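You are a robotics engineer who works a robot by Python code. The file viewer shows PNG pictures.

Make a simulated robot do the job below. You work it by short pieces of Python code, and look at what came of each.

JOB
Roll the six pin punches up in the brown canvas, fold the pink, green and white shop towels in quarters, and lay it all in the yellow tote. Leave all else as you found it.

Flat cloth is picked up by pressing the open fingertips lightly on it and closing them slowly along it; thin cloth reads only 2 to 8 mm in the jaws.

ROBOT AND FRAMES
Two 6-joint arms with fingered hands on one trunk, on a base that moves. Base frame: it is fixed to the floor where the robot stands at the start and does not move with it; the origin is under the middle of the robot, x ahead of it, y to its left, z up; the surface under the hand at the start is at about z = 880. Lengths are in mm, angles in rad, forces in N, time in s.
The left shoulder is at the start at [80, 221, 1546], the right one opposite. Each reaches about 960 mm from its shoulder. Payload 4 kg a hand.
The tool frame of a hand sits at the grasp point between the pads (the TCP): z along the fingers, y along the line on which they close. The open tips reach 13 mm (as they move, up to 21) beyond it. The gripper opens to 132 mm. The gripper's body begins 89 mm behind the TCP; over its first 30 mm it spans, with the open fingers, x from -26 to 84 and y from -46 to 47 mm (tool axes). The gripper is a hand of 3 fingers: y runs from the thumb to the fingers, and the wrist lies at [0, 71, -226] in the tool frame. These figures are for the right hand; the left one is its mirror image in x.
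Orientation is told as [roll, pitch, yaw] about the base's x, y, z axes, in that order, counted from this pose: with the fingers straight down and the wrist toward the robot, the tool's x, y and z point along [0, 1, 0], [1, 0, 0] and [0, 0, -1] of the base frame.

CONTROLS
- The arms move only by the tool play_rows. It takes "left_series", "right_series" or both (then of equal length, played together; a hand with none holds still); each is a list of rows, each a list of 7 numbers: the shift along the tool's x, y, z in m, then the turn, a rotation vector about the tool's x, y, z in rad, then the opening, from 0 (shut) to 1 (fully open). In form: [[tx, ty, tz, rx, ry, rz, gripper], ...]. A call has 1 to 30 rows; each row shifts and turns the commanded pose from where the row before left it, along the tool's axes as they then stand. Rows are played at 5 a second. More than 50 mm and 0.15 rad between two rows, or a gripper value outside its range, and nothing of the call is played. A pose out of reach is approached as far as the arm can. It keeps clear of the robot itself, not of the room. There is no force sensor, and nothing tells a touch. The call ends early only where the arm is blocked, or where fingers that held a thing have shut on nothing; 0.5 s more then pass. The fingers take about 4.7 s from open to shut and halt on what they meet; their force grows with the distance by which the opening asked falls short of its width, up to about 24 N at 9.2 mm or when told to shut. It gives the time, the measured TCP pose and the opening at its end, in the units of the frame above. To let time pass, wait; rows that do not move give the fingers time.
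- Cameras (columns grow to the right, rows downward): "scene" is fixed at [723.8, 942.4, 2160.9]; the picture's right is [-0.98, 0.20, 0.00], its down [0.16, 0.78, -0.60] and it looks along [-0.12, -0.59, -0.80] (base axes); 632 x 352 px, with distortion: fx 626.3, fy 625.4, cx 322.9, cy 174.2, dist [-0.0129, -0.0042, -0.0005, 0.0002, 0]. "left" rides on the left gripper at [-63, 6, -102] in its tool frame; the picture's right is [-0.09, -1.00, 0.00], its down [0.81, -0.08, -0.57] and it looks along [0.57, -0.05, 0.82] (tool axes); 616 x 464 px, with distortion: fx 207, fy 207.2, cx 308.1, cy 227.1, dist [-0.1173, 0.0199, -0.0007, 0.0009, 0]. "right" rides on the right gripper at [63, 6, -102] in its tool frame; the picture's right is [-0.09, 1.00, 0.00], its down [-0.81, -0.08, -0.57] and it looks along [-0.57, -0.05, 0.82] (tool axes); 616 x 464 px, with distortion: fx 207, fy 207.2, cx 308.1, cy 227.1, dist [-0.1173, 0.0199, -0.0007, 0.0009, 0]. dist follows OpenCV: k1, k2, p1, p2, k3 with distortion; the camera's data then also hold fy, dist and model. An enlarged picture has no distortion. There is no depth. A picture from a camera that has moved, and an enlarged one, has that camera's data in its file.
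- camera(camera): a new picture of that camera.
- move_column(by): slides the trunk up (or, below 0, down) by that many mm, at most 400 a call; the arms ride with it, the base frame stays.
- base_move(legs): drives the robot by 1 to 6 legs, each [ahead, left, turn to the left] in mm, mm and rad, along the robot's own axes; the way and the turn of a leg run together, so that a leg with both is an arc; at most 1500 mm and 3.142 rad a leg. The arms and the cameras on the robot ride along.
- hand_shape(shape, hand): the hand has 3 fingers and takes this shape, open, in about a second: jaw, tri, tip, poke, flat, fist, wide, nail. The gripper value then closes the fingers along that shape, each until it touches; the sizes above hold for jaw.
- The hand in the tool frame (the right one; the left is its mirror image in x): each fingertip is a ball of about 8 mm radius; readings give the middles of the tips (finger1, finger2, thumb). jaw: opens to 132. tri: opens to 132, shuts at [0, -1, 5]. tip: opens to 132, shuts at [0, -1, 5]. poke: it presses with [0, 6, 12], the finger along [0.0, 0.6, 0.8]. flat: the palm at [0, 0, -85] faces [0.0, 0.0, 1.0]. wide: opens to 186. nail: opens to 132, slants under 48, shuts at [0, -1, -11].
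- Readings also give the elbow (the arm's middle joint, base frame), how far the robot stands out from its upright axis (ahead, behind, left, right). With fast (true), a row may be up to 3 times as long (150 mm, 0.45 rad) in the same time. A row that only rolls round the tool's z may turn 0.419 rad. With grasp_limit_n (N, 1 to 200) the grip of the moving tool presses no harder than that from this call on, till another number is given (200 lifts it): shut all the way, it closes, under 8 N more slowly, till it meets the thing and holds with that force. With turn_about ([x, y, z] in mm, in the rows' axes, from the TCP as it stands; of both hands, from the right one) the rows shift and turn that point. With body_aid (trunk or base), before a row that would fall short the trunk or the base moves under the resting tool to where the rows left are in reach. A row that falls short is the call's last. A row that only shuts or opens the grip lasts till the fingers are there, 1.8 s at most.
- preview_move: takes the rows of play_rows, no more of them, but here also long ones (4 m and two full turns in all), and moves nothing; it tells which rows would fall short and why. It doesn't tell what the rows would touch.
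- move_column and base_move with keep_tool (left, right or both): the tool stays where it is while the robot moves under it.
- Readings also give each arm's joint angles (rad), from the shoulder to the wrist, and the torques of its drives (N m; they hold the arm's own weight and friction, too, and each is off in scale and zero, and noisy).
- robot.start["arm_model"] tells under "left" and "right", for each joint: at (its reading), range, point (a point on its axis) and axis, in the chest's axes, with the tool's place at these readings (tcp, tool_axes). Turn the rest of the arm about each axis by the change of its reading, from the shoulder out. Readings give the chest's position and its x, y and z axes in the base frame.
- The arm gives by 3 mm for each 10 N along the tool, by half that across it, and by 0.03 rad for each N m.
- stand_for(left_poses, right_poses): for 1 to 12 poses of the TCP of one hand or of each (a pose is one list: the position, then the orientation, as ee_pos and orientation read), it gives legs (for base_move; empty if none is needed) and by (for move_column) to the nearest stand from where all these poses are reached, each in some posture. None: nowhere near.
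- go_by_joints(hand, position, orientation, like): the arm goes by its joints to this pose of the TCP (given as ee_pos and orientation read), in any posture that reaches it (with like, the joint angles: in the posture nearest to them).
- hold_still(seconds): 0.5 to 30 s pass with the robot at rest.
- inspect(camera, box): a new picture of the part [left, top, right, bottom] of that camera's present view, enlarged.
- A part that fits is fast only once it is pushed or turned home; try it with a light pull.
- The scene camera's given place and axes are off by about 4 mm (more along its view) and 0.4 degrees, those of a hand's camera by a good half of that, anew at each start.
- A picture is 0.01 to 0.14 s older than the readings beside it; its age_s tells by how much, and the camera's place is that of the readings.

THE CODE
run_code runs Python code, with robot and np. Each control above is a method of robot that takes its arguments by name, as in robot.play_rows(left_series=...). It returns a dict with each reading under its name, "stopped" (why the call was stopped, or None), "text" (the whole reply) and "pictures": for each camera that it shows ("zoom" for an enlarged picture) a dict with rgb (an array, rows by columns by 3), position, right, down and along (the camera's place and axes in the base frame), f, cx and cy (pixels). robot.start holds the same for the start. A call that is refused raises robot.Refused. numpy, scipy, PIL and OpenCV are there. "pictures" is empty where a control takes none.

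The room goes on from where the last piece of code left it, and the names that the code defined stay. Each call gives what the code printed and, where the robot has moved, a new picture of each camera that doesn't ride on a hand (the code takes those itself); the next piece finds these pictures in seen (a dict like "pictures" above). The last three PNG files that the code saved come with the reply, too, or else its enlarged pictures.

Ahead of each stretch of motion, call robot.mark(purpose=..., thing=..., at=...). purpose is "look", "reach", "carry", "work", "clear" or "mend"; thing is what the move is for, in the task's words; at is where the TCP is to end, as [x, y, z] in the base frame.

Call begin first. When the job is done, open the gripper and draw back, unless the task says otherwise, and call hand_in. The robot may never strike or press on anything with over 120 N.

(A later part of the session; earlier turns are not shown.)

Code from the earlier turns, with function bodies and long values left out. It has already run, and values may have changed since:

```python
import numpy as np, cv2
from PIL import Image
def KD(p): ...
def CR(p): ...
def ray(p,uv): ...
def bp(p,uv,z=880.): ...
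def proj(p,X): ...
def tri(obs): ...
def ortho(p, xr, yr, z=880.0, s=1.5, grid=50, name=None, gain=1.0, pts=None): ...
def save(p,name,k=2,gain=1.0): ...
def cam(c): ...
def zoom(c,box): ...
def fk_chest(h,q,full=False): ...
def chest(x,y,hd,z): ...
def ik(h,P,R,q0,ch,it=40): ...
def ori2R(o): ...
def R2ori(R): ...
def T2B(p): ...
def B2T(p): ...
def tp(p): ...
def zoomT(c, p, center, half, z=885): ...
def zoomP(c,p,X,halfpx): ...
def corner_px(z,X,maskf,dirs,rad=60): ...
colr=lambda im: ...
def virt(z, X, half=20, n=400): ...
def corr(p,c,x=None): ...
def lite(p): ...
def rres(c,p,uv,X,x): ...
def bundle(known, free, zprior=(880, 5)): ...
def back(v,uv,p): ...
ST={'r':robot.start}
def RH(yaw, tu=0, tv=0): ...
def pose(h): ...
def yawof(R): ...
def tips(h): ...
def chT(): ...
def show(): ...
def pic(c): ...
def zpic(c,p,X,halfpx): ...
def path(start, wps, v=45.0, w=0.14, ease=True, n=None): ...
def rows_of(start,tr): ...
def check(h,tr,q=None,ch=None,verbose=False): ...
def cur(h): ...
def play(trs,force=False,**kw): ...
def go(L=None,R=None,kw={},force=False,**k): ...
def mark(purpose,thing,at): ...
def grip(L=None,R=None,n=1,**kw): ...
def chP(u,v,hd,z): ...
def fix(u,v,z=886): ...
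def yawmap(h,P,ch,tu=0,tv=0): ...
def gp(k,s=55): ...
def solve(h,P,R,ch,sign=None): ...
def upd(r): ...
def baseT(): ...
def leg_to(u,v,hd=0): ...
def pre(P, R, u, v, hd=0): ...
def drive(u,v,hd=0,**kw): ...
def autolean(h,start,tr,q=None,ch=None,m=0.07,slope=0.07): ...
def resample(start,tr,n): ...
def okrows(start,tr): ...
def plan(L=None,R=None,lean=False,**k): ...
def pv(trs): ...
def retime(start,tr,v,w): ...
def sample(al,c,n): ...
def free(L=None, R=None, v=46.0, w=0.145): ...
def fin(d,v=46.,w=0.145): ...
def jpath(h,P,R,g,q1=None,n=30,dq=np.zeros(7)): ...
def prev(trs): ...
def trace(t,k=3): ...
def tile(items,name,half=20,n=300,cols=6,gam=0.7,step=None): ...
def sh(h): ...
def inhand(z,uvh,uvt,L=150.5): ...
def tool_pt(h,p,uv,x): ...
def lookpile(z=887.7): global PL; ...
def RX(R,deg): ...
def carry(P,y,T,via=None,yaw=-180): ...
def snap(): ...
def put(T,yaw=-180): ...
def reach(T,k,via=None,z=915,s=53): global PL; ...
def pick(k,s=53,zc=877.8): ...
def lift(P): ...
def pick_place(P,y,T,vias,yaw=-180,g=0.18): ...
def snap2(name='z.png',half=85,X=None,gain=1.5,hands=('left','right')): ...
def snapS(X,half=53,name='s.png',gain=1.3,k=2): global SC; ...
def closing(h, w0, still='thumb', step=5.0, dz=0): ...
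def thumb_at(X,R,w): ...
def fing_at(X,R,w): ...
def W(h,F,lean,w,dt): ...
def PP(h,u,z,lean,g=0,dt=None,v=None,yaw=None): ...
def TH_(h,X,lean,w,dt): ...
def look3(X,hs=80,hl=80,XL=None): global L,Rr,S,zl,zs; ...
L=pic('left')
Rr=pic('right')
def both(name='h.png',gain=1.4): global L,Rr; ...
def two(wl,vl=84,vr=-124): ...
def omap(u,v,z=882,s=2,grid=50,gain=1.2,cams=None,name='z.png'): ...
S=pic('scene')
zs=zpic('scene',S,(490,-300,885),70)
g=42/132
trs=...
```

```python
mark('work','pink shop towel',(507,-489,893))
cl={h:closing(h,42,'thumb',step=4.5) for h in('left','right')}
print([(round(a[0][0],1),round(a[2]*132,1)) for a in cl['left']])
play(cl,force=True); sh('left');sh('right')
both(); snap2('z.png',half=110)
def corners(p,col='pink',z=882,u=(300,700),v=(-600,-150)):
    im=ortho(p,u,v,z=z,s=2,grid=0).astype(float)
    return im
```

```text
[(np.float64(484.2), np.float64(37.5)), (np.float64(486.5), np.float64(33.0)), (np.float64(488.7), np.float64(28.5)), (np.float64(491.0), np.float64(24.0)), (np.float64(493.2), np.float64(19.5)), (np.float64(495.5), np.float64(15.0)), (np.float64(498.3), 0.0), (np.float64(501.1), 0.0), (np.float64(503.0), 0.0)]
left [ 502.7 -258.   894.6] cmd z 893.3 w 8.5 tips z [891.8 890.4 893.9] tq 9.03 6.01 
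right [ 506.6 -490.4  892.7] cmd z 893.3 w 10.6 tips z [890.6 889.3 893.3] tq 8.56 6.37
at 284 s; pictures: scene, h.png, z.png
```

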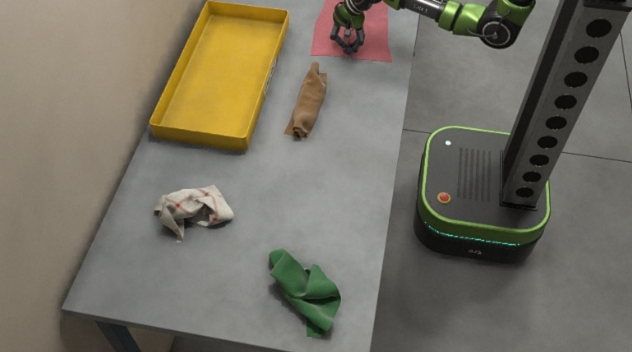

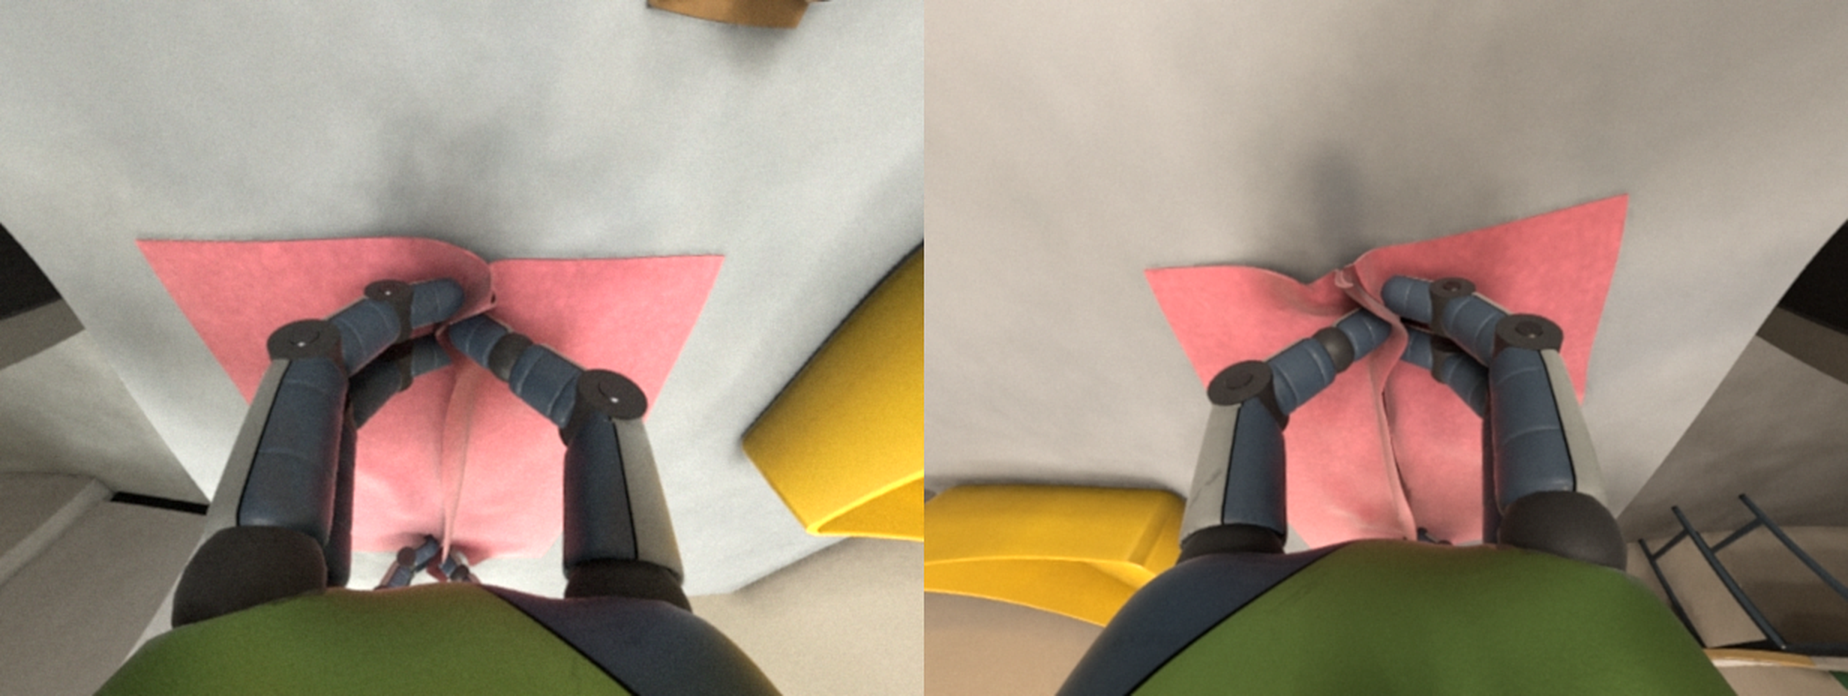

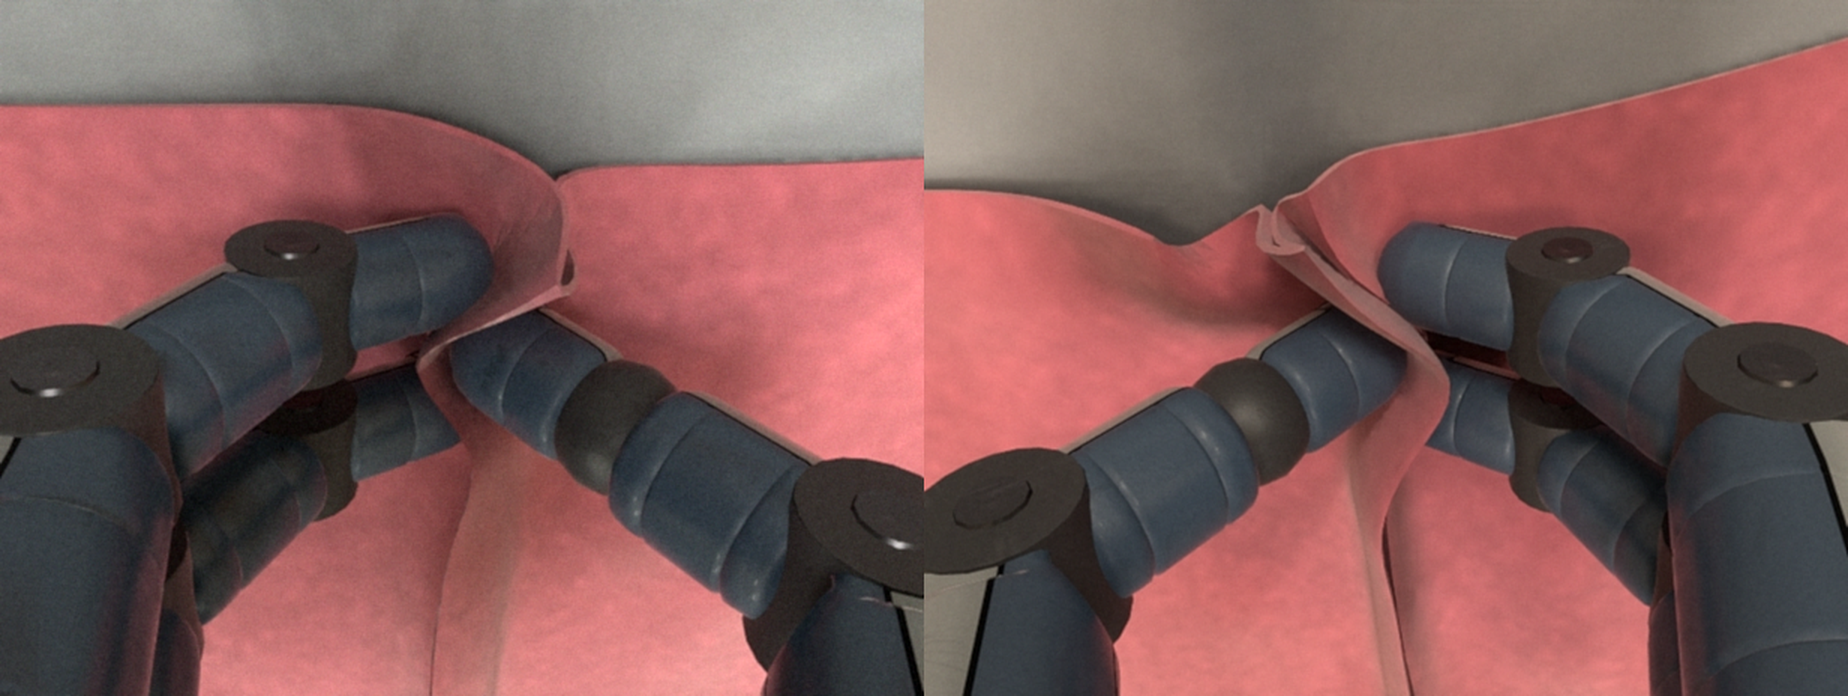

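```python
for uv in [(137,240),(724,255)]: print(bp(L,np.array(uv)/1.5,882).round(0))
for uv in [(1144-924,270),(1628-924,194)]: print(bp(Rr,np.array(uv)/1.5,882).round(0))
S=pic('scene'); zs=zpic('scene',S,(490,-300,885),70)
omap((340,660),(-550,-190),s=1.7,grid=50,cams=(L,Rr,zs))
```

```text
[ 368. -236.  882.]
[ 609. -219.  882.]
[ 610. -522.  882.]
[ 411. -534.  882.]
at 284 s; pictures: _o.png, z.png
```

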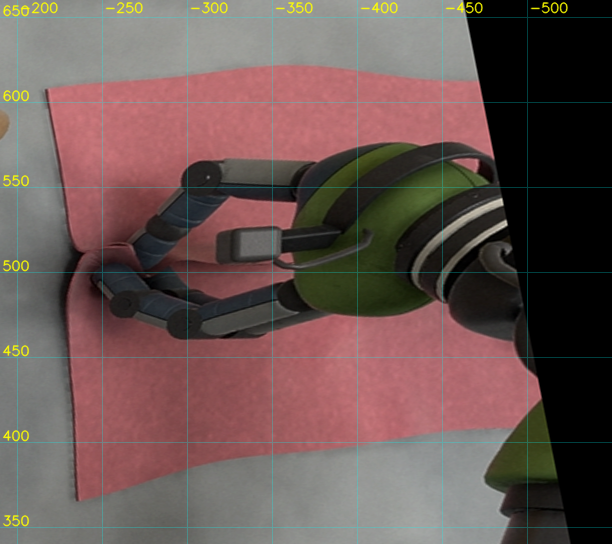

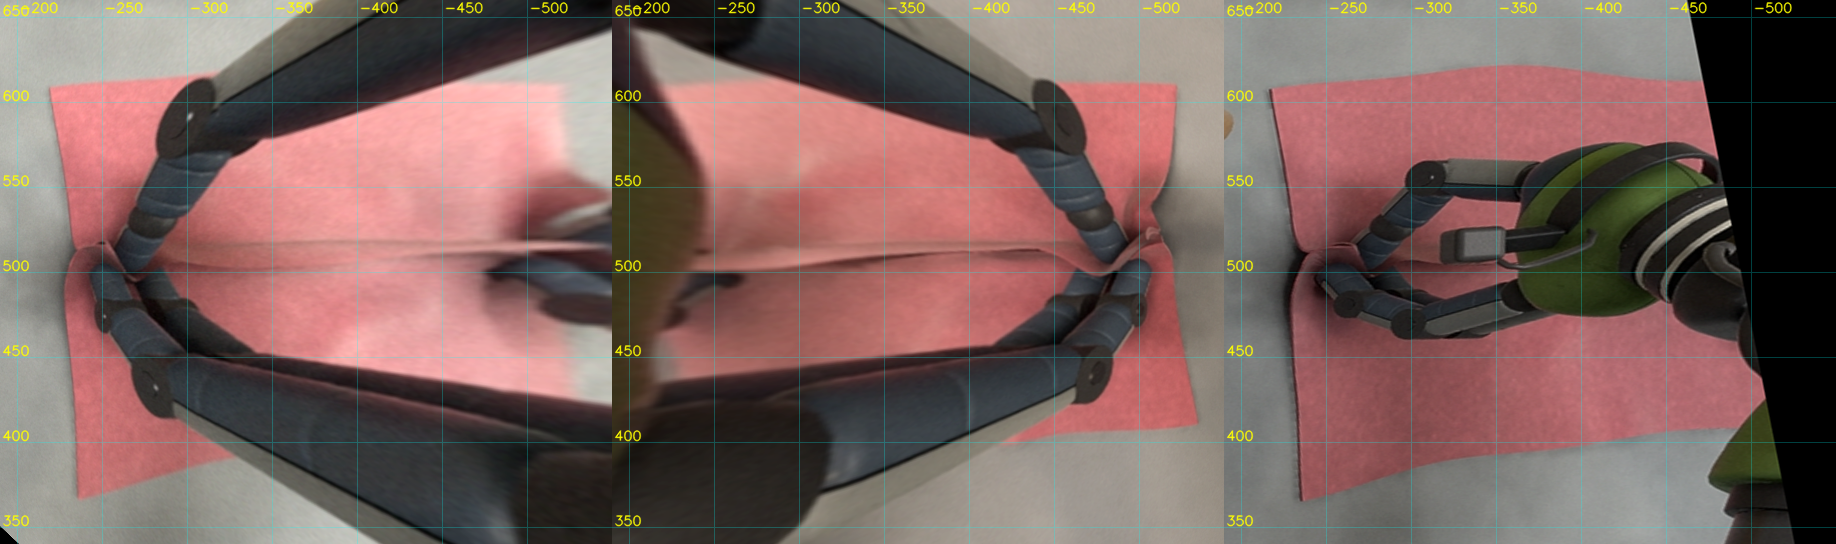

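```python
mark('work','pink shop towel',(560,-490,1035))
trs=plan(L=[((508,-256,960),RH(-180,4),0,14),((560,-256,1035),RH(-180,20),0,18)],R=[((510,-490,960),RH(180,4),0,14),((560,-490,1035),RH(180,20),0,18)])
for h in trs: print(len(trs[h]),check(h,trs[h]))
if prev(trs): play(trs)
sh('left');sh('right')
both(); snapS((560,-300,950),70)
```

```text
10 {'err': np.float64(0.0), 'jump': np.float64(0.04), 'margin': np.float64(0.16), 'q': array([-0.29,  0.06,  0.  ,  1.89, -0.3 , -0.95, -2.82])}
10 {'err': np.float64(0.0), 'jump': np.float64(0.05), 'margin': np.float64(0.14), 'q': array([-0.25,  0.05,  0.  ,  1.91, -0.28, -0.95, -2.84])}
left [ 559.4 -258.1 1036. ] cmd z 1035.0 w 7.8 tips z [1030.9 1029.9 1036.9] tq 9.64 7.34 
right [ 559.8 -491.9 1034.5] cmd z 1035.0 w 10.4 tips z [1030.4 1028.8 1037. ] tq 8.29 7.4
at 287 s; pictures: scene, h.png, s.png
```

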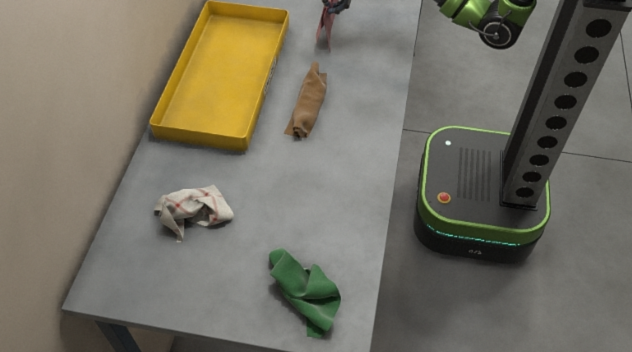

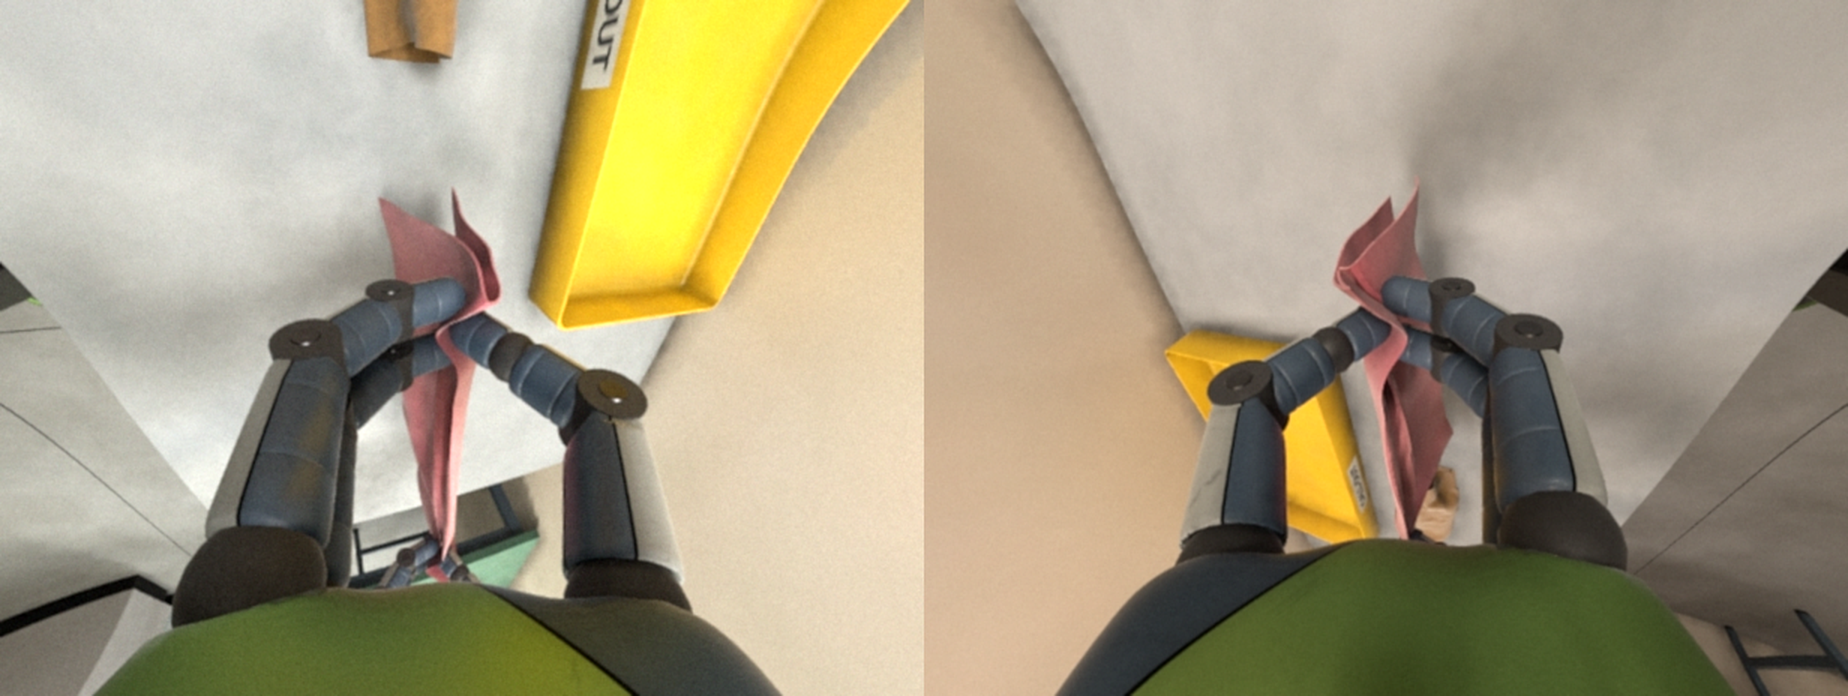

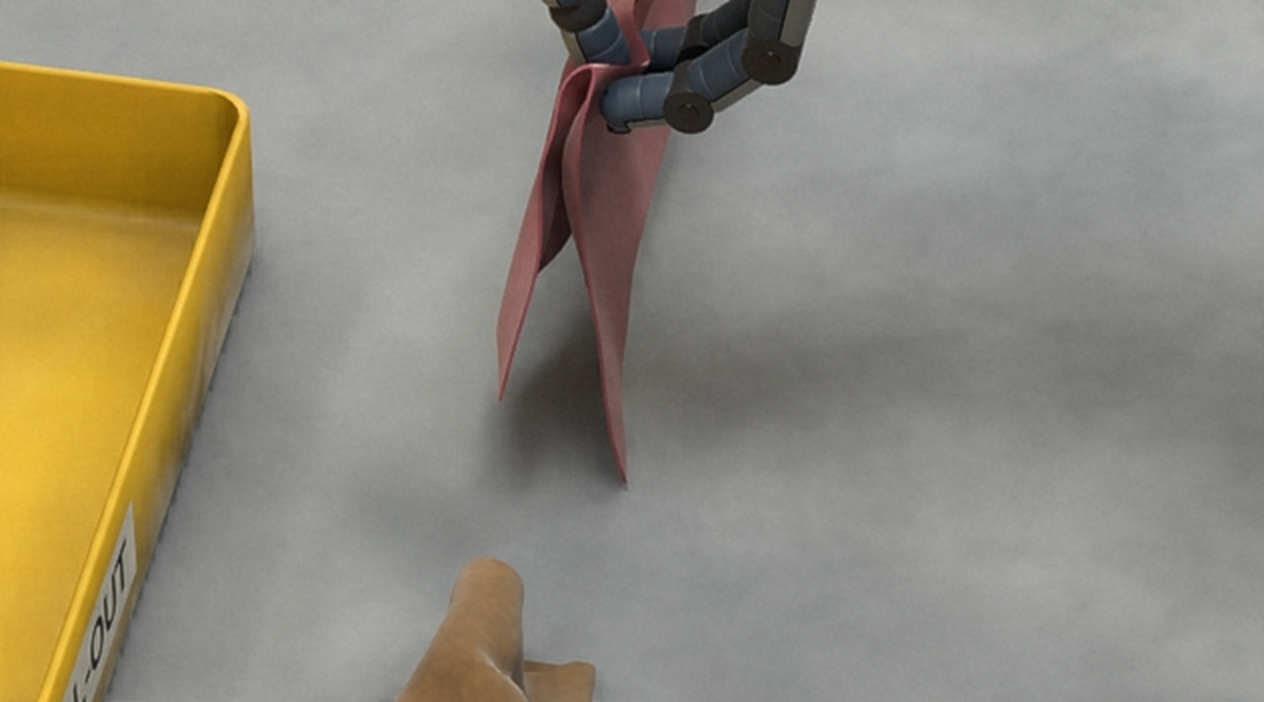

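```python
trs=plan(**two([(546,1020,27,0,-2),(480,958,38,0,-5),(425,912,44,0,-4),(408,900,45,0,-2)],-256,-490))
for h in trs: print(len(trs[h]),check(h,trs[h]))
mark('work','pink shop towel',(408,-490,900))
if prev(trs): play(trs)
sh('left');sh('right')
both(); snapS((470,-300,890),70)
```

```text
13 {'err': np.float64(0.0), 'jump': np.float64(0.22), 'margin': np.float64(0.23), 'q': array([-0.61, -0.43,  0.  ,  1.71, -1.84, -0.62, -1.18])}
13 {'err': np.float64(0.0), 'jump': np.float64(0.23), 'margin': np.float64(0.2), 'q': array([-0.56, -0.46,  0.  ,  1.72, -1.87, -0.6 , -1.16])}
left [ 407.3 -258.   900.6] cmd z 900.0 w 7.8 tips z [893.4 893.3 903.3] tq 0.55 6.37 
right [ 407.4 -491.4  899.5] cmd z 900.0 w 10.2 tips z [893.4 892.  904. ] tq -0.5 7.65
at 291 s; pictures: scene, h.png, s.png
```

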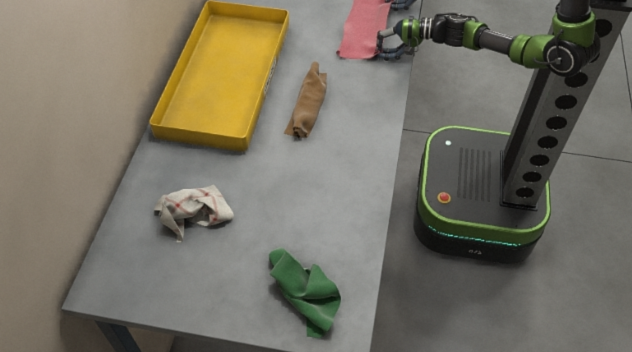

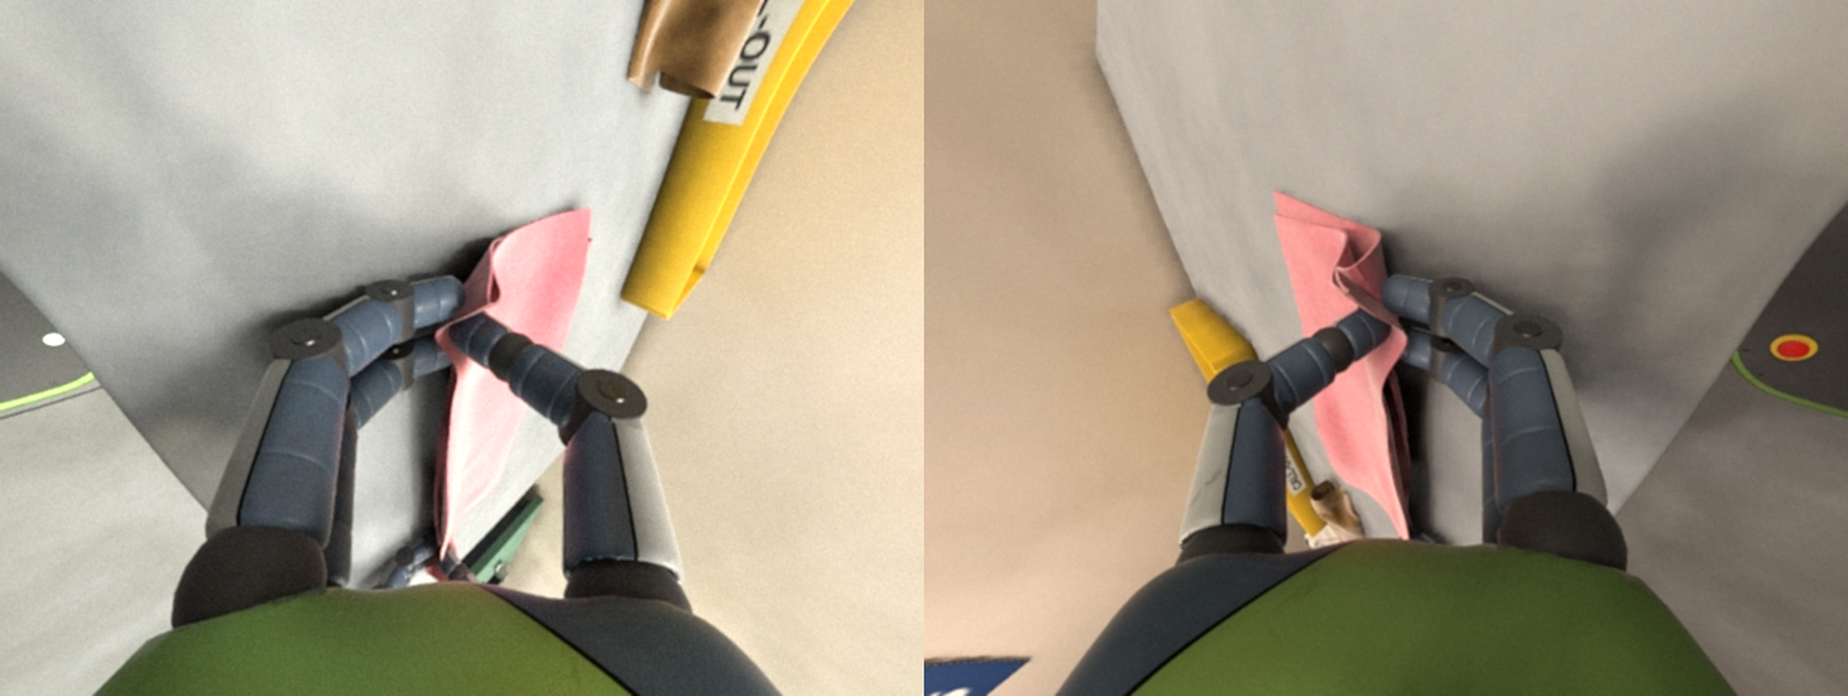

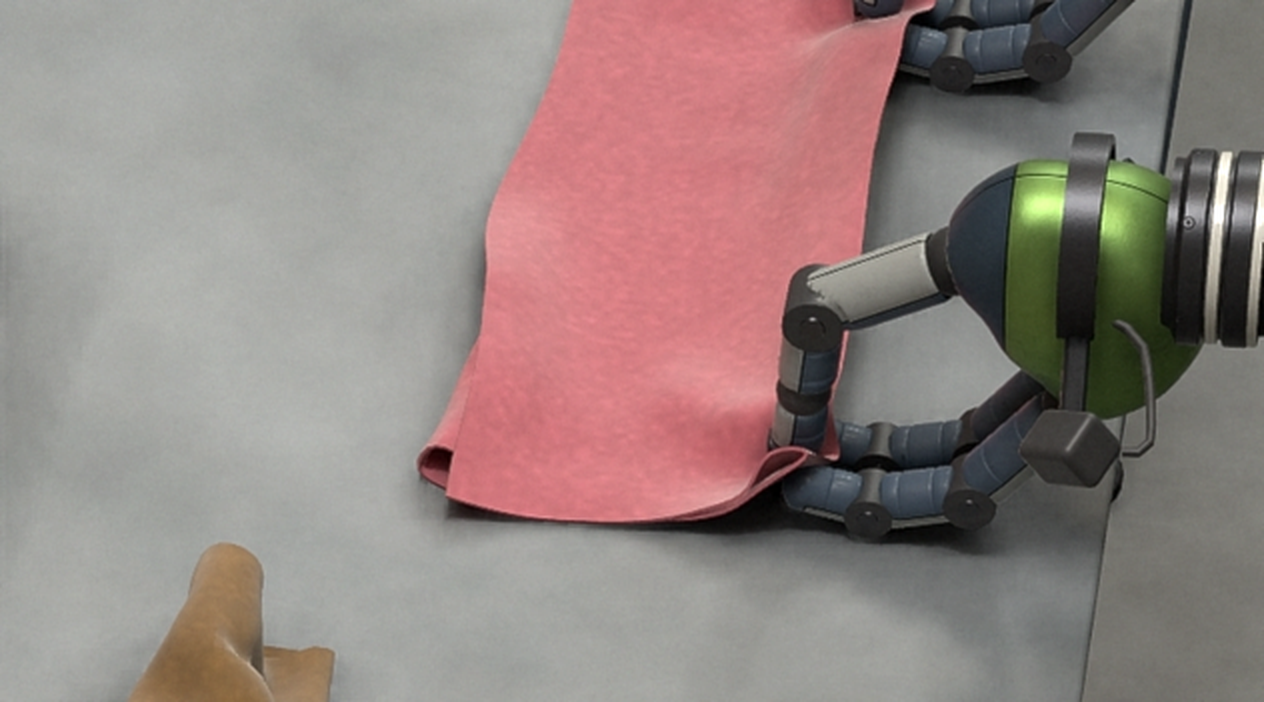

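```python
trs=plan(**two([(364,900,45,0,-4)],-256,-490))
for h in trs: print(len(trs[h]),check(h,trs[h]))
mark('work','pink shop towel',(364,-490,900))
if prev(trs): play(trs)
sh('left');sh('right')
both(); snapS((430,-300,890),70)
```

```text
4 {'err': np.float64(0.0), 'jump': np.float64(0.04), 'margin': np.float64(0.64), 'q': array([-0.76, -0.51,  0.  ,  1.75, -1.79, -0.77, -1.18])}
4 {'err': np.float64(0.0), 'jump': np.float64(0.05), 'margin': np.float64(0.61), 'q': array([-0.71, -0.54,  0.  ,  1.77, -1.82, -0.75, -1.16])}
left [ 363.5 -257.2  900.3] cmd z 900.0 w 7.8 tips z [893.1 893.  903. ] tq -2.3 6.45 
right [ 362.9 -491.7  899.5] cmd z 900.0 w 10.2 tips z [893.4 892.  904. ] tq -3.1 6.33
at 293 s; pictures: scene, h.png, s.png
```

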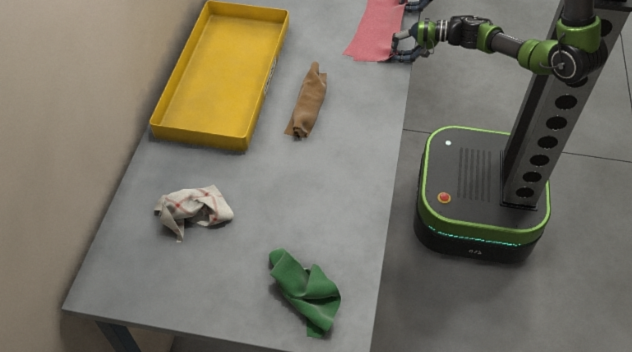

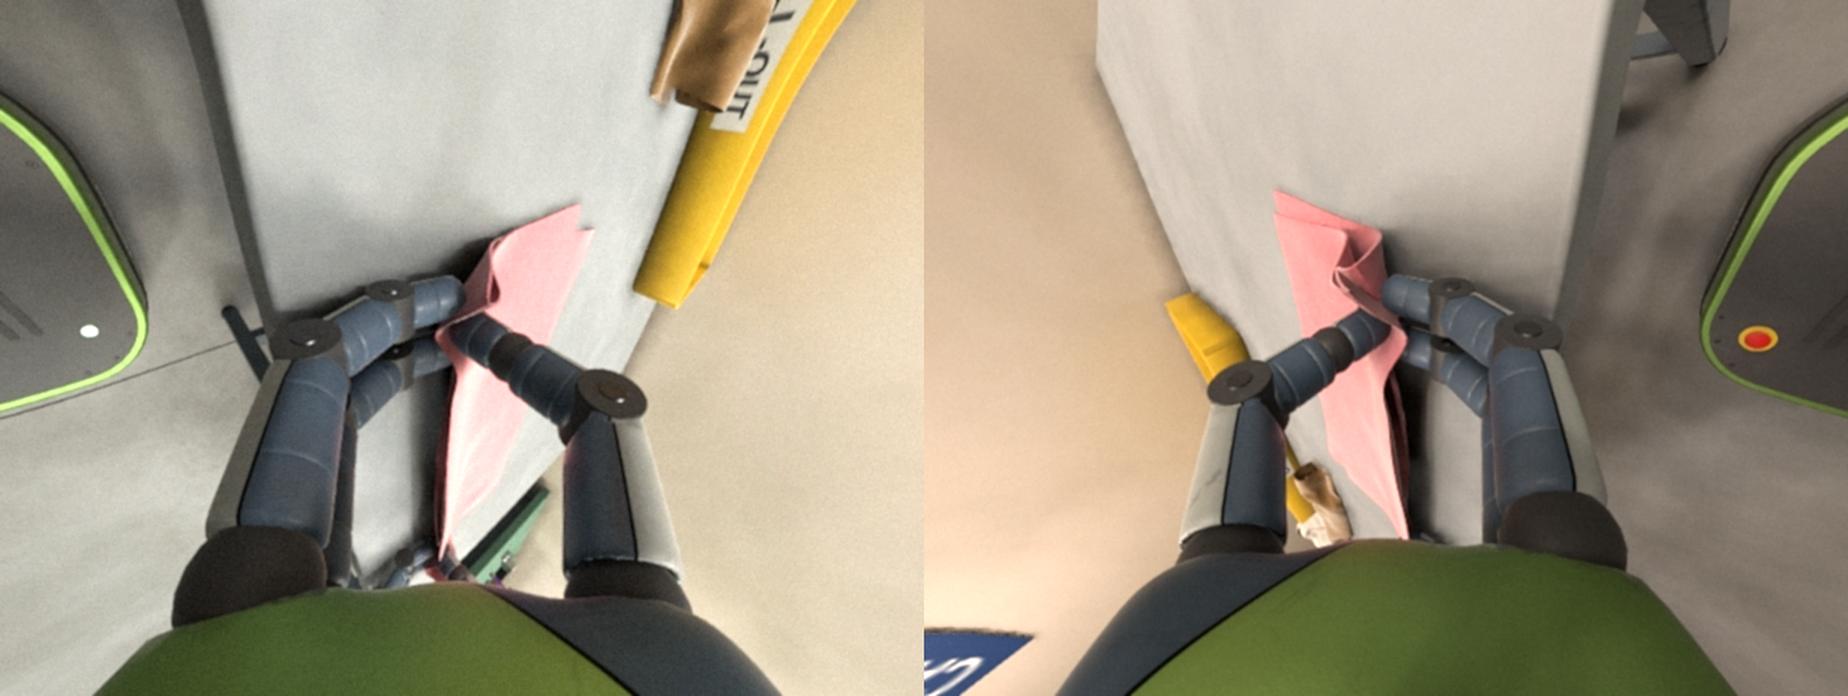

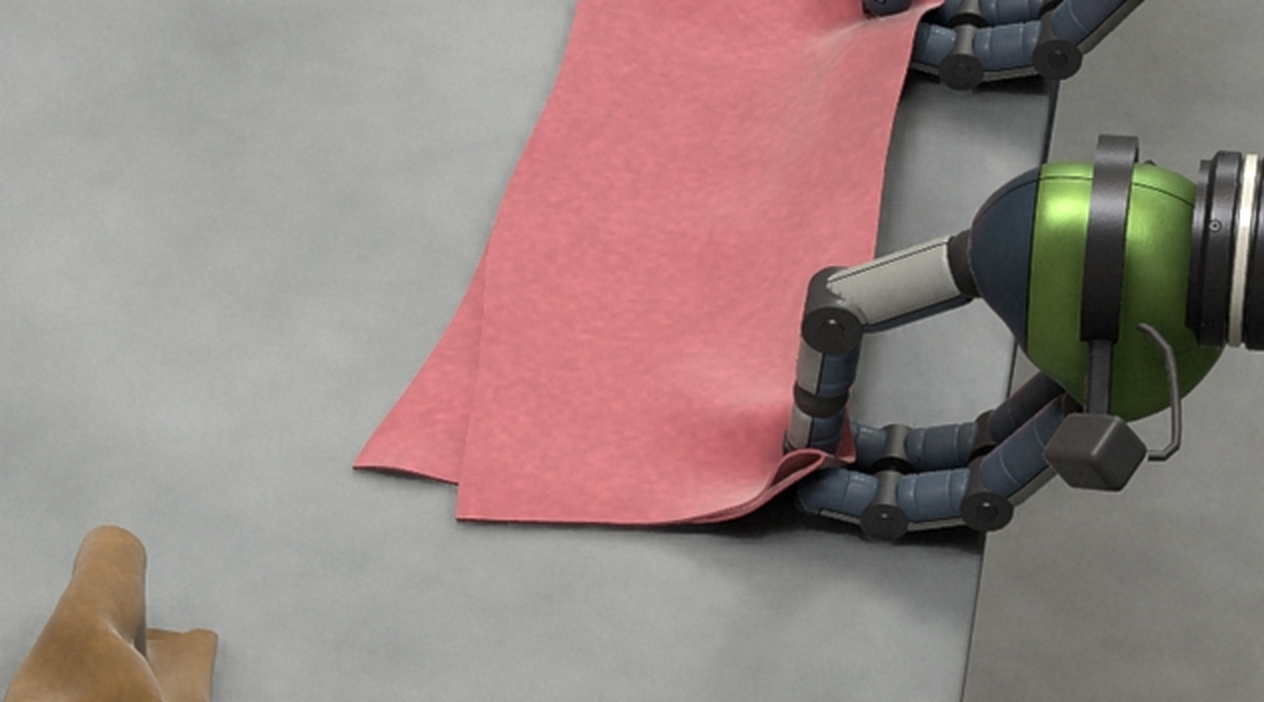

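```python
trs=plan(**two([(371,908,45,0.2,-4),(368,913,44,0.27,-2),(336,918,42,0.3,-3),(345,985,22,0.36,-4)],-256,-490))
for h in trs: print(len(trs[h]),check(h,trs[h]))
mark('clear','pink shop towel',(345,-490,985))
if prev(trs): play(trs)
sh('left');sh('right')
both(); snapS((430,-300,890),70)
S=pic('scene'); zs=zpic('scene',S,(430,-300,885),70)
omap((310,560),(-560,-190),s=1.7,grid=50,cams=(L,Rr,zs))
```

```text
13 {'err': np.float64(0.0), 'jump': np.float64(0.28), 'margin': np.float64(0.34), 'q': array([-0.61, -0.52,  0.  ,  2.23, -0.72, -0.86, -2.31])}
13 {'err': np.float64(0.0), 'jump': np.float64(0.29), 'margin': np.float64(0.32), 'q': array([-0.56, -0.54,  0.  ,  2.24, -0.7 , -0.83, -2.33])}
left [ 345.1 -257.4  984.6] cmd z 985.0 w 47.0 tips z [968.3 968.  993.2] tq -0.34 7.45 
right [ 344.3 -492.3  984.4] cmd z 985.0 w 46.2 tips z [967.7 967.1 992.8] tq -0.98 7.43
at 296 s; pictures: scene, s.png, _o.png, z.png
```

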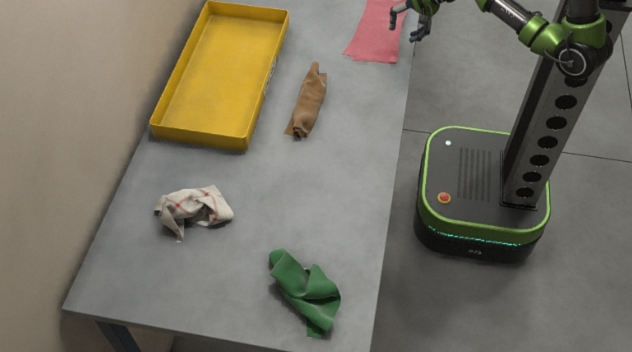

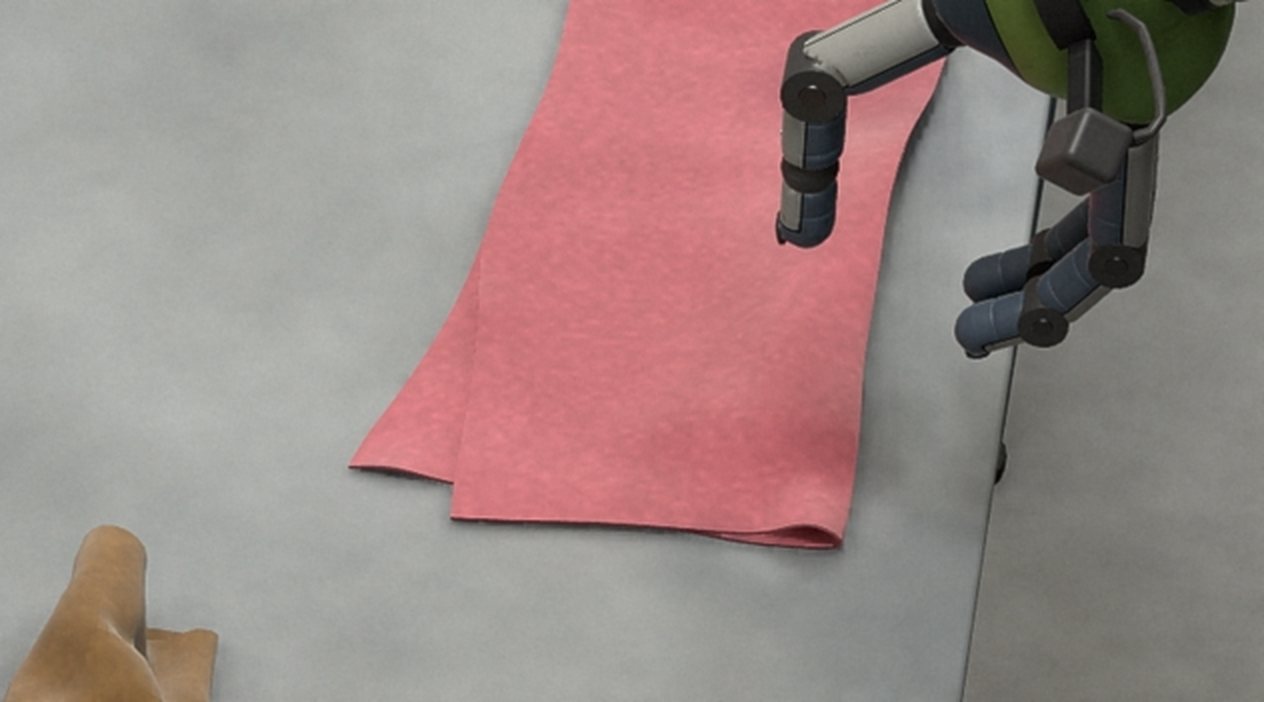

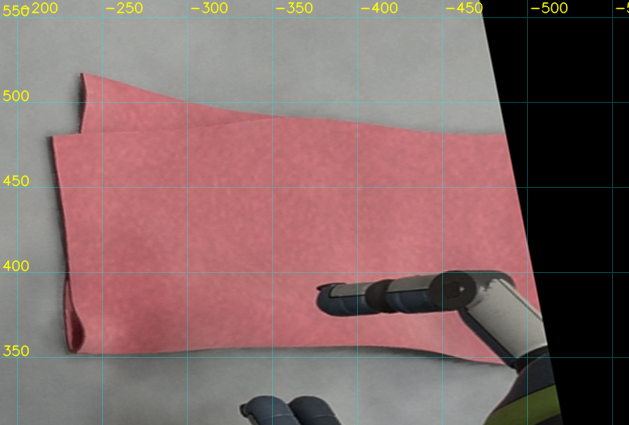

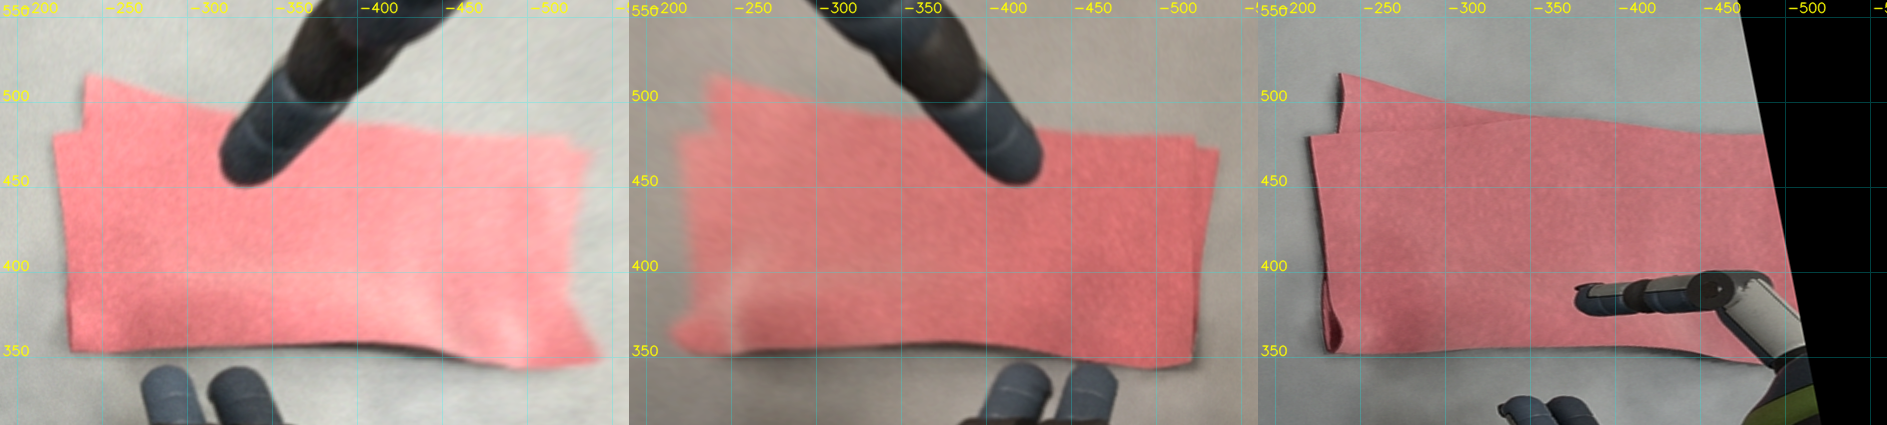

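```python
R_=RH(-180,8); w=78; g=w/132
F=lambda u,v,z: fing_at((u,v,z),R_,w)
print(F(450,-252,891))
mark('work','pink shop towel',F(480,-264,891))
trs=plan(L=[(F(430,-252,925),R_,g,-6),(F(450,-252,898),R_,g,-3),(F(450,-252,890.8),R_,g,-2),(F(480,-264,890.8),R_,g,-5)])
for h in trs: print(len(trs[h]),check(h,trs[h]))
if prev(trs): play(trs)
sh('left')
both(); 
S=pic('scene'); zs=zpic('scene',S,(430,-300,885),70)
omap((310,560),(-560,-190),s=1.7,grid=50,cams=(L,Rr,zs))
zr=zpic('right',Rr,(370,-520,890),50); save(zr,'s.png',2,1.2)
```

```text
[ 496.14381415 -252.          902.53422802]
16 {'err': np.float64(0.0), 'jump': np.float64(0.17), 'margin': np.float64(0.22), 'q': array([-0.3 ,  0.06,  0.  ,  1.58, -0.29, -0.85, -2.75])}
left [ 526.2 -266.1  902.8] cmd z 902.3 w 77.1 tips z [891.5 891.  905.9] tq 9.31 6.0
at 300 s; pictures: scene, _o.png, z.png, s.png
```

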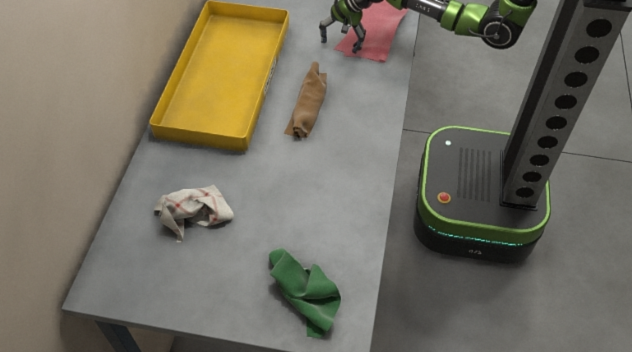

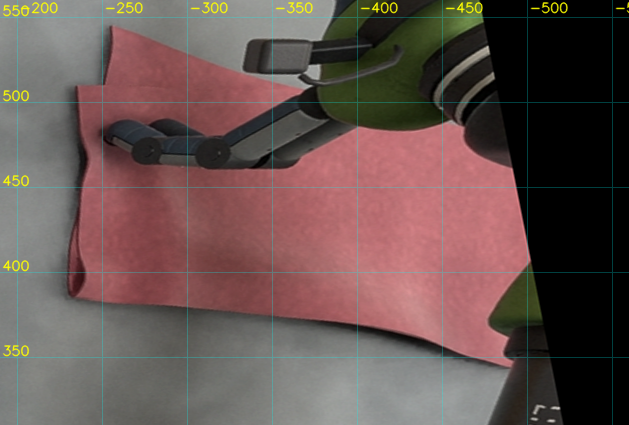

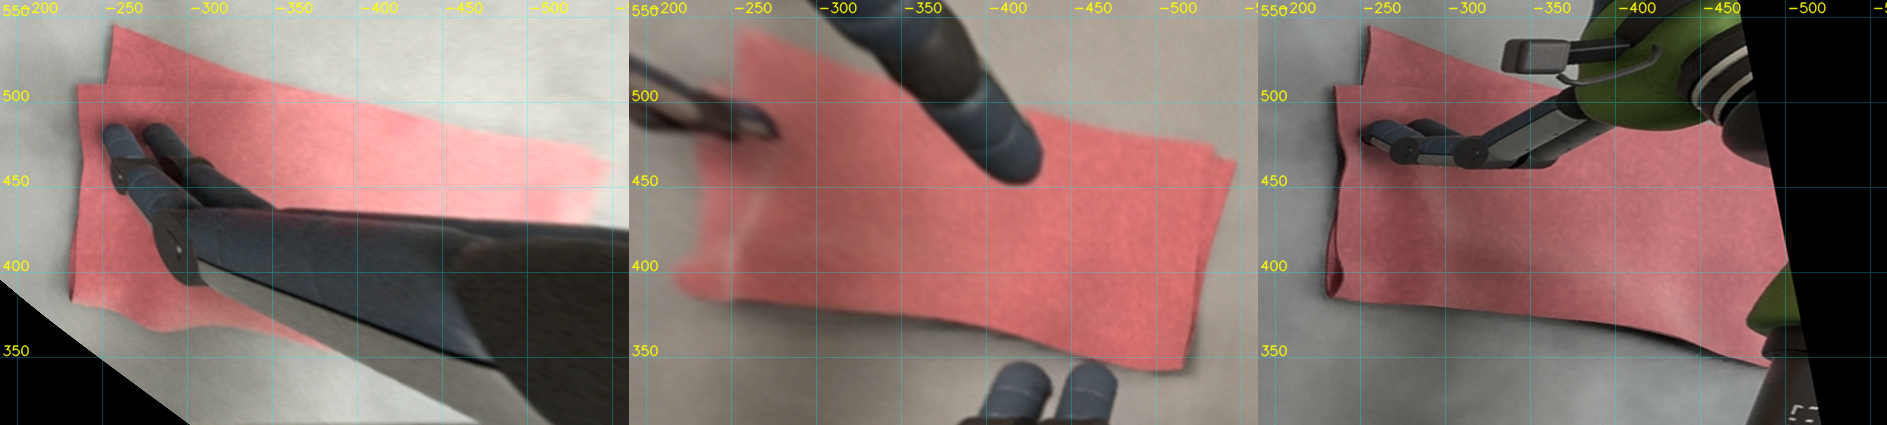

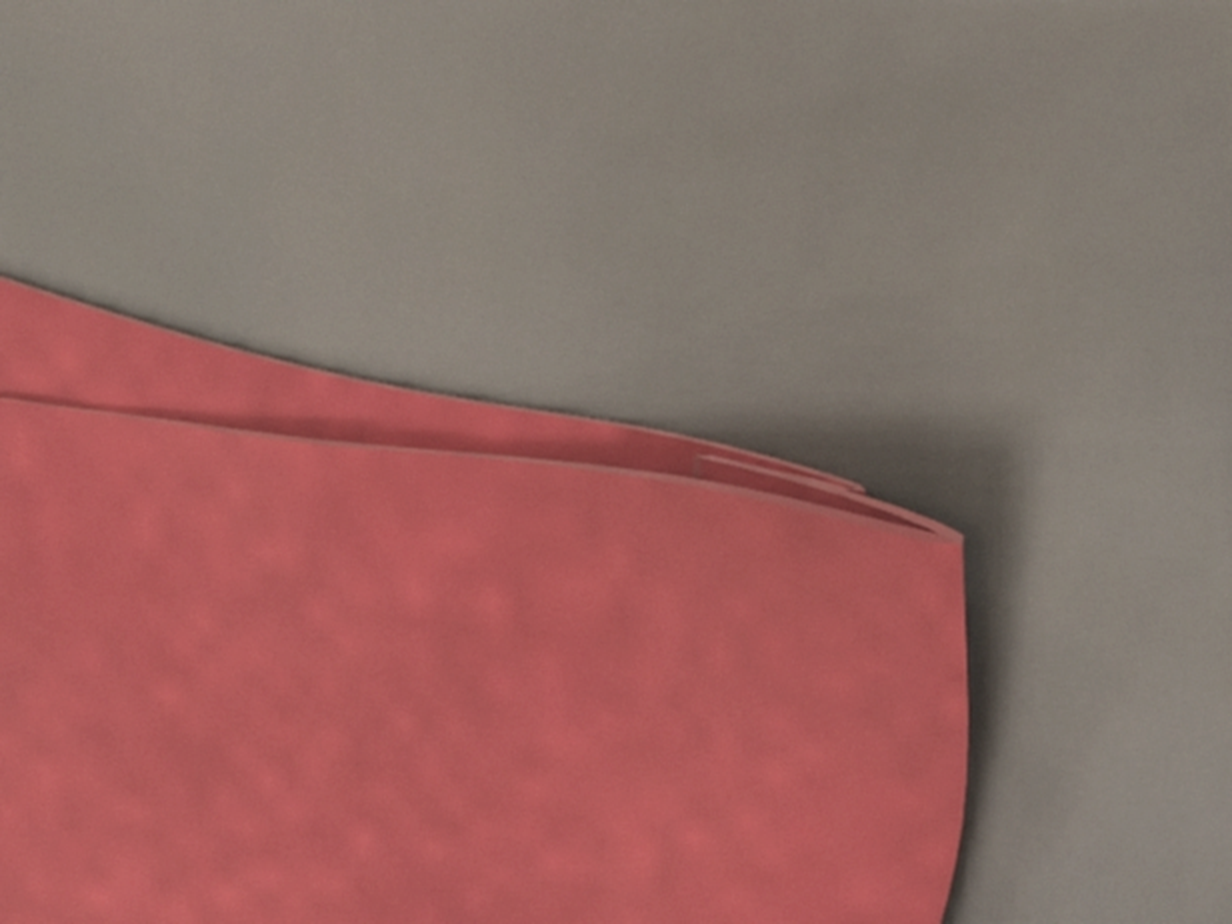

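```python
zl=zpic('left',L,(500,-245,882),70)
ortho(zl,(440,560),(-300,-200),z=883,s=6,grid=10,name='z.png',gain=1.1)
zs=zpic('scene',S,(470,-250,885),53)
ortho(zs,(370,560),(-330,-200),z=883,s=4,grid=10,name='s.png',gain=1.3)
```

```text
at 300 s; pictures: z.png, s.png
```

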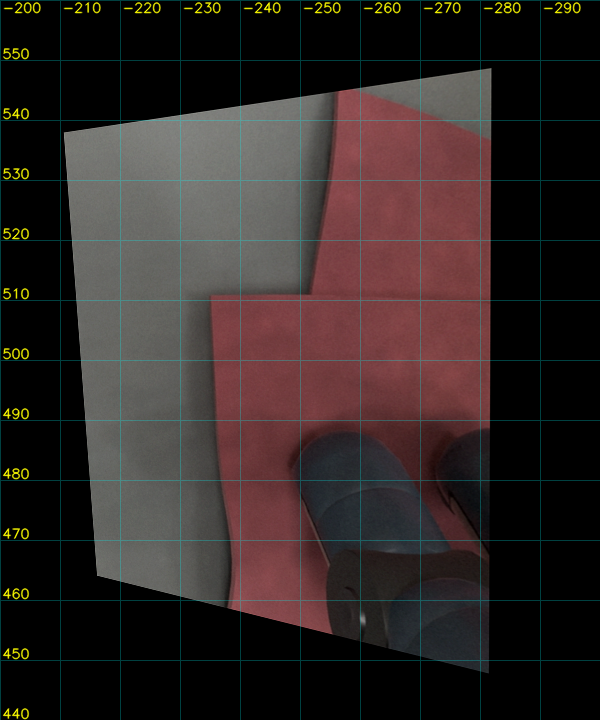

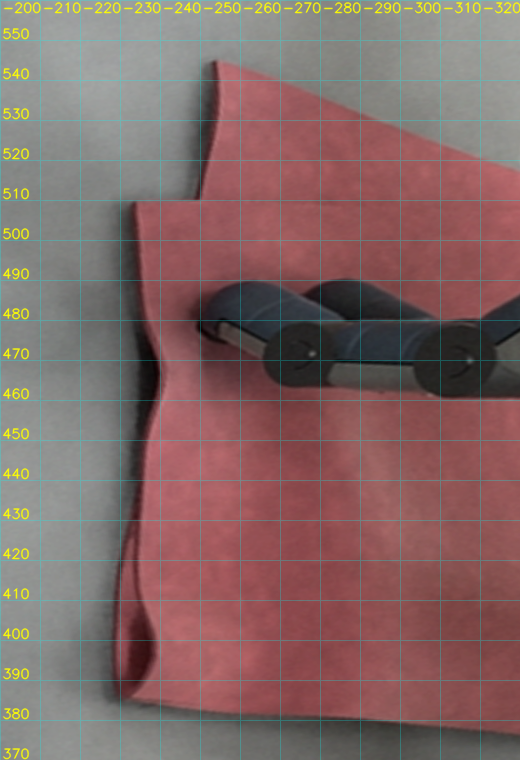

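```python
R2=RH(-180,-9); w=78; g=w/132
T=lambda u,v,z: thumb_at((u,v,z),R2,w)
mark('mend','pink shop towel',T(538,-243,889))
P0=cur('left')[0]
trs=plan(L=[(P0+[-4,2,12],RH(-180,5),g,-2),(T(503,-240,903),R2,g,-4),(T(502,-240,889.3),R2,g,-3),(T(538,-243,889.3),R2,g,-6)])
for h in trs: print(len(trs[h]),check(h,trs[h]))
if prev(trs): play(trs)
sh('left'); print(tips('left').round(1))
both(); 
S=pic('scene'); zs=zpic('scene',S,(450,-300,885),70)
omap((310,600),(-560,-190),s=1.7,grid=50,cams=(L,Rr,zs)); save(zs,'s.png',2,1.2)
```

```text
15 {'err': np.float64(0.0), 'jump': np.float64(0.07), 'margin': np.float64(0.1), 'q': array([-0.23,  0.13,  0.  ,  1.55, -0.12, -1.15, -2.9 ])}
left [ 491.4 -245.1  902.1] cmd z 900.9 w 78.6 tips z [904.4 904.4 889.7] tq 10.13 5.32 
[[ 444.4 -232.4  904.4]
 [ 443.7 -257.4  904.4]
 [ 537.4 -245.1  889.7]]
at 303 s; pictures: scene, _o.png, z.png, s.png
```

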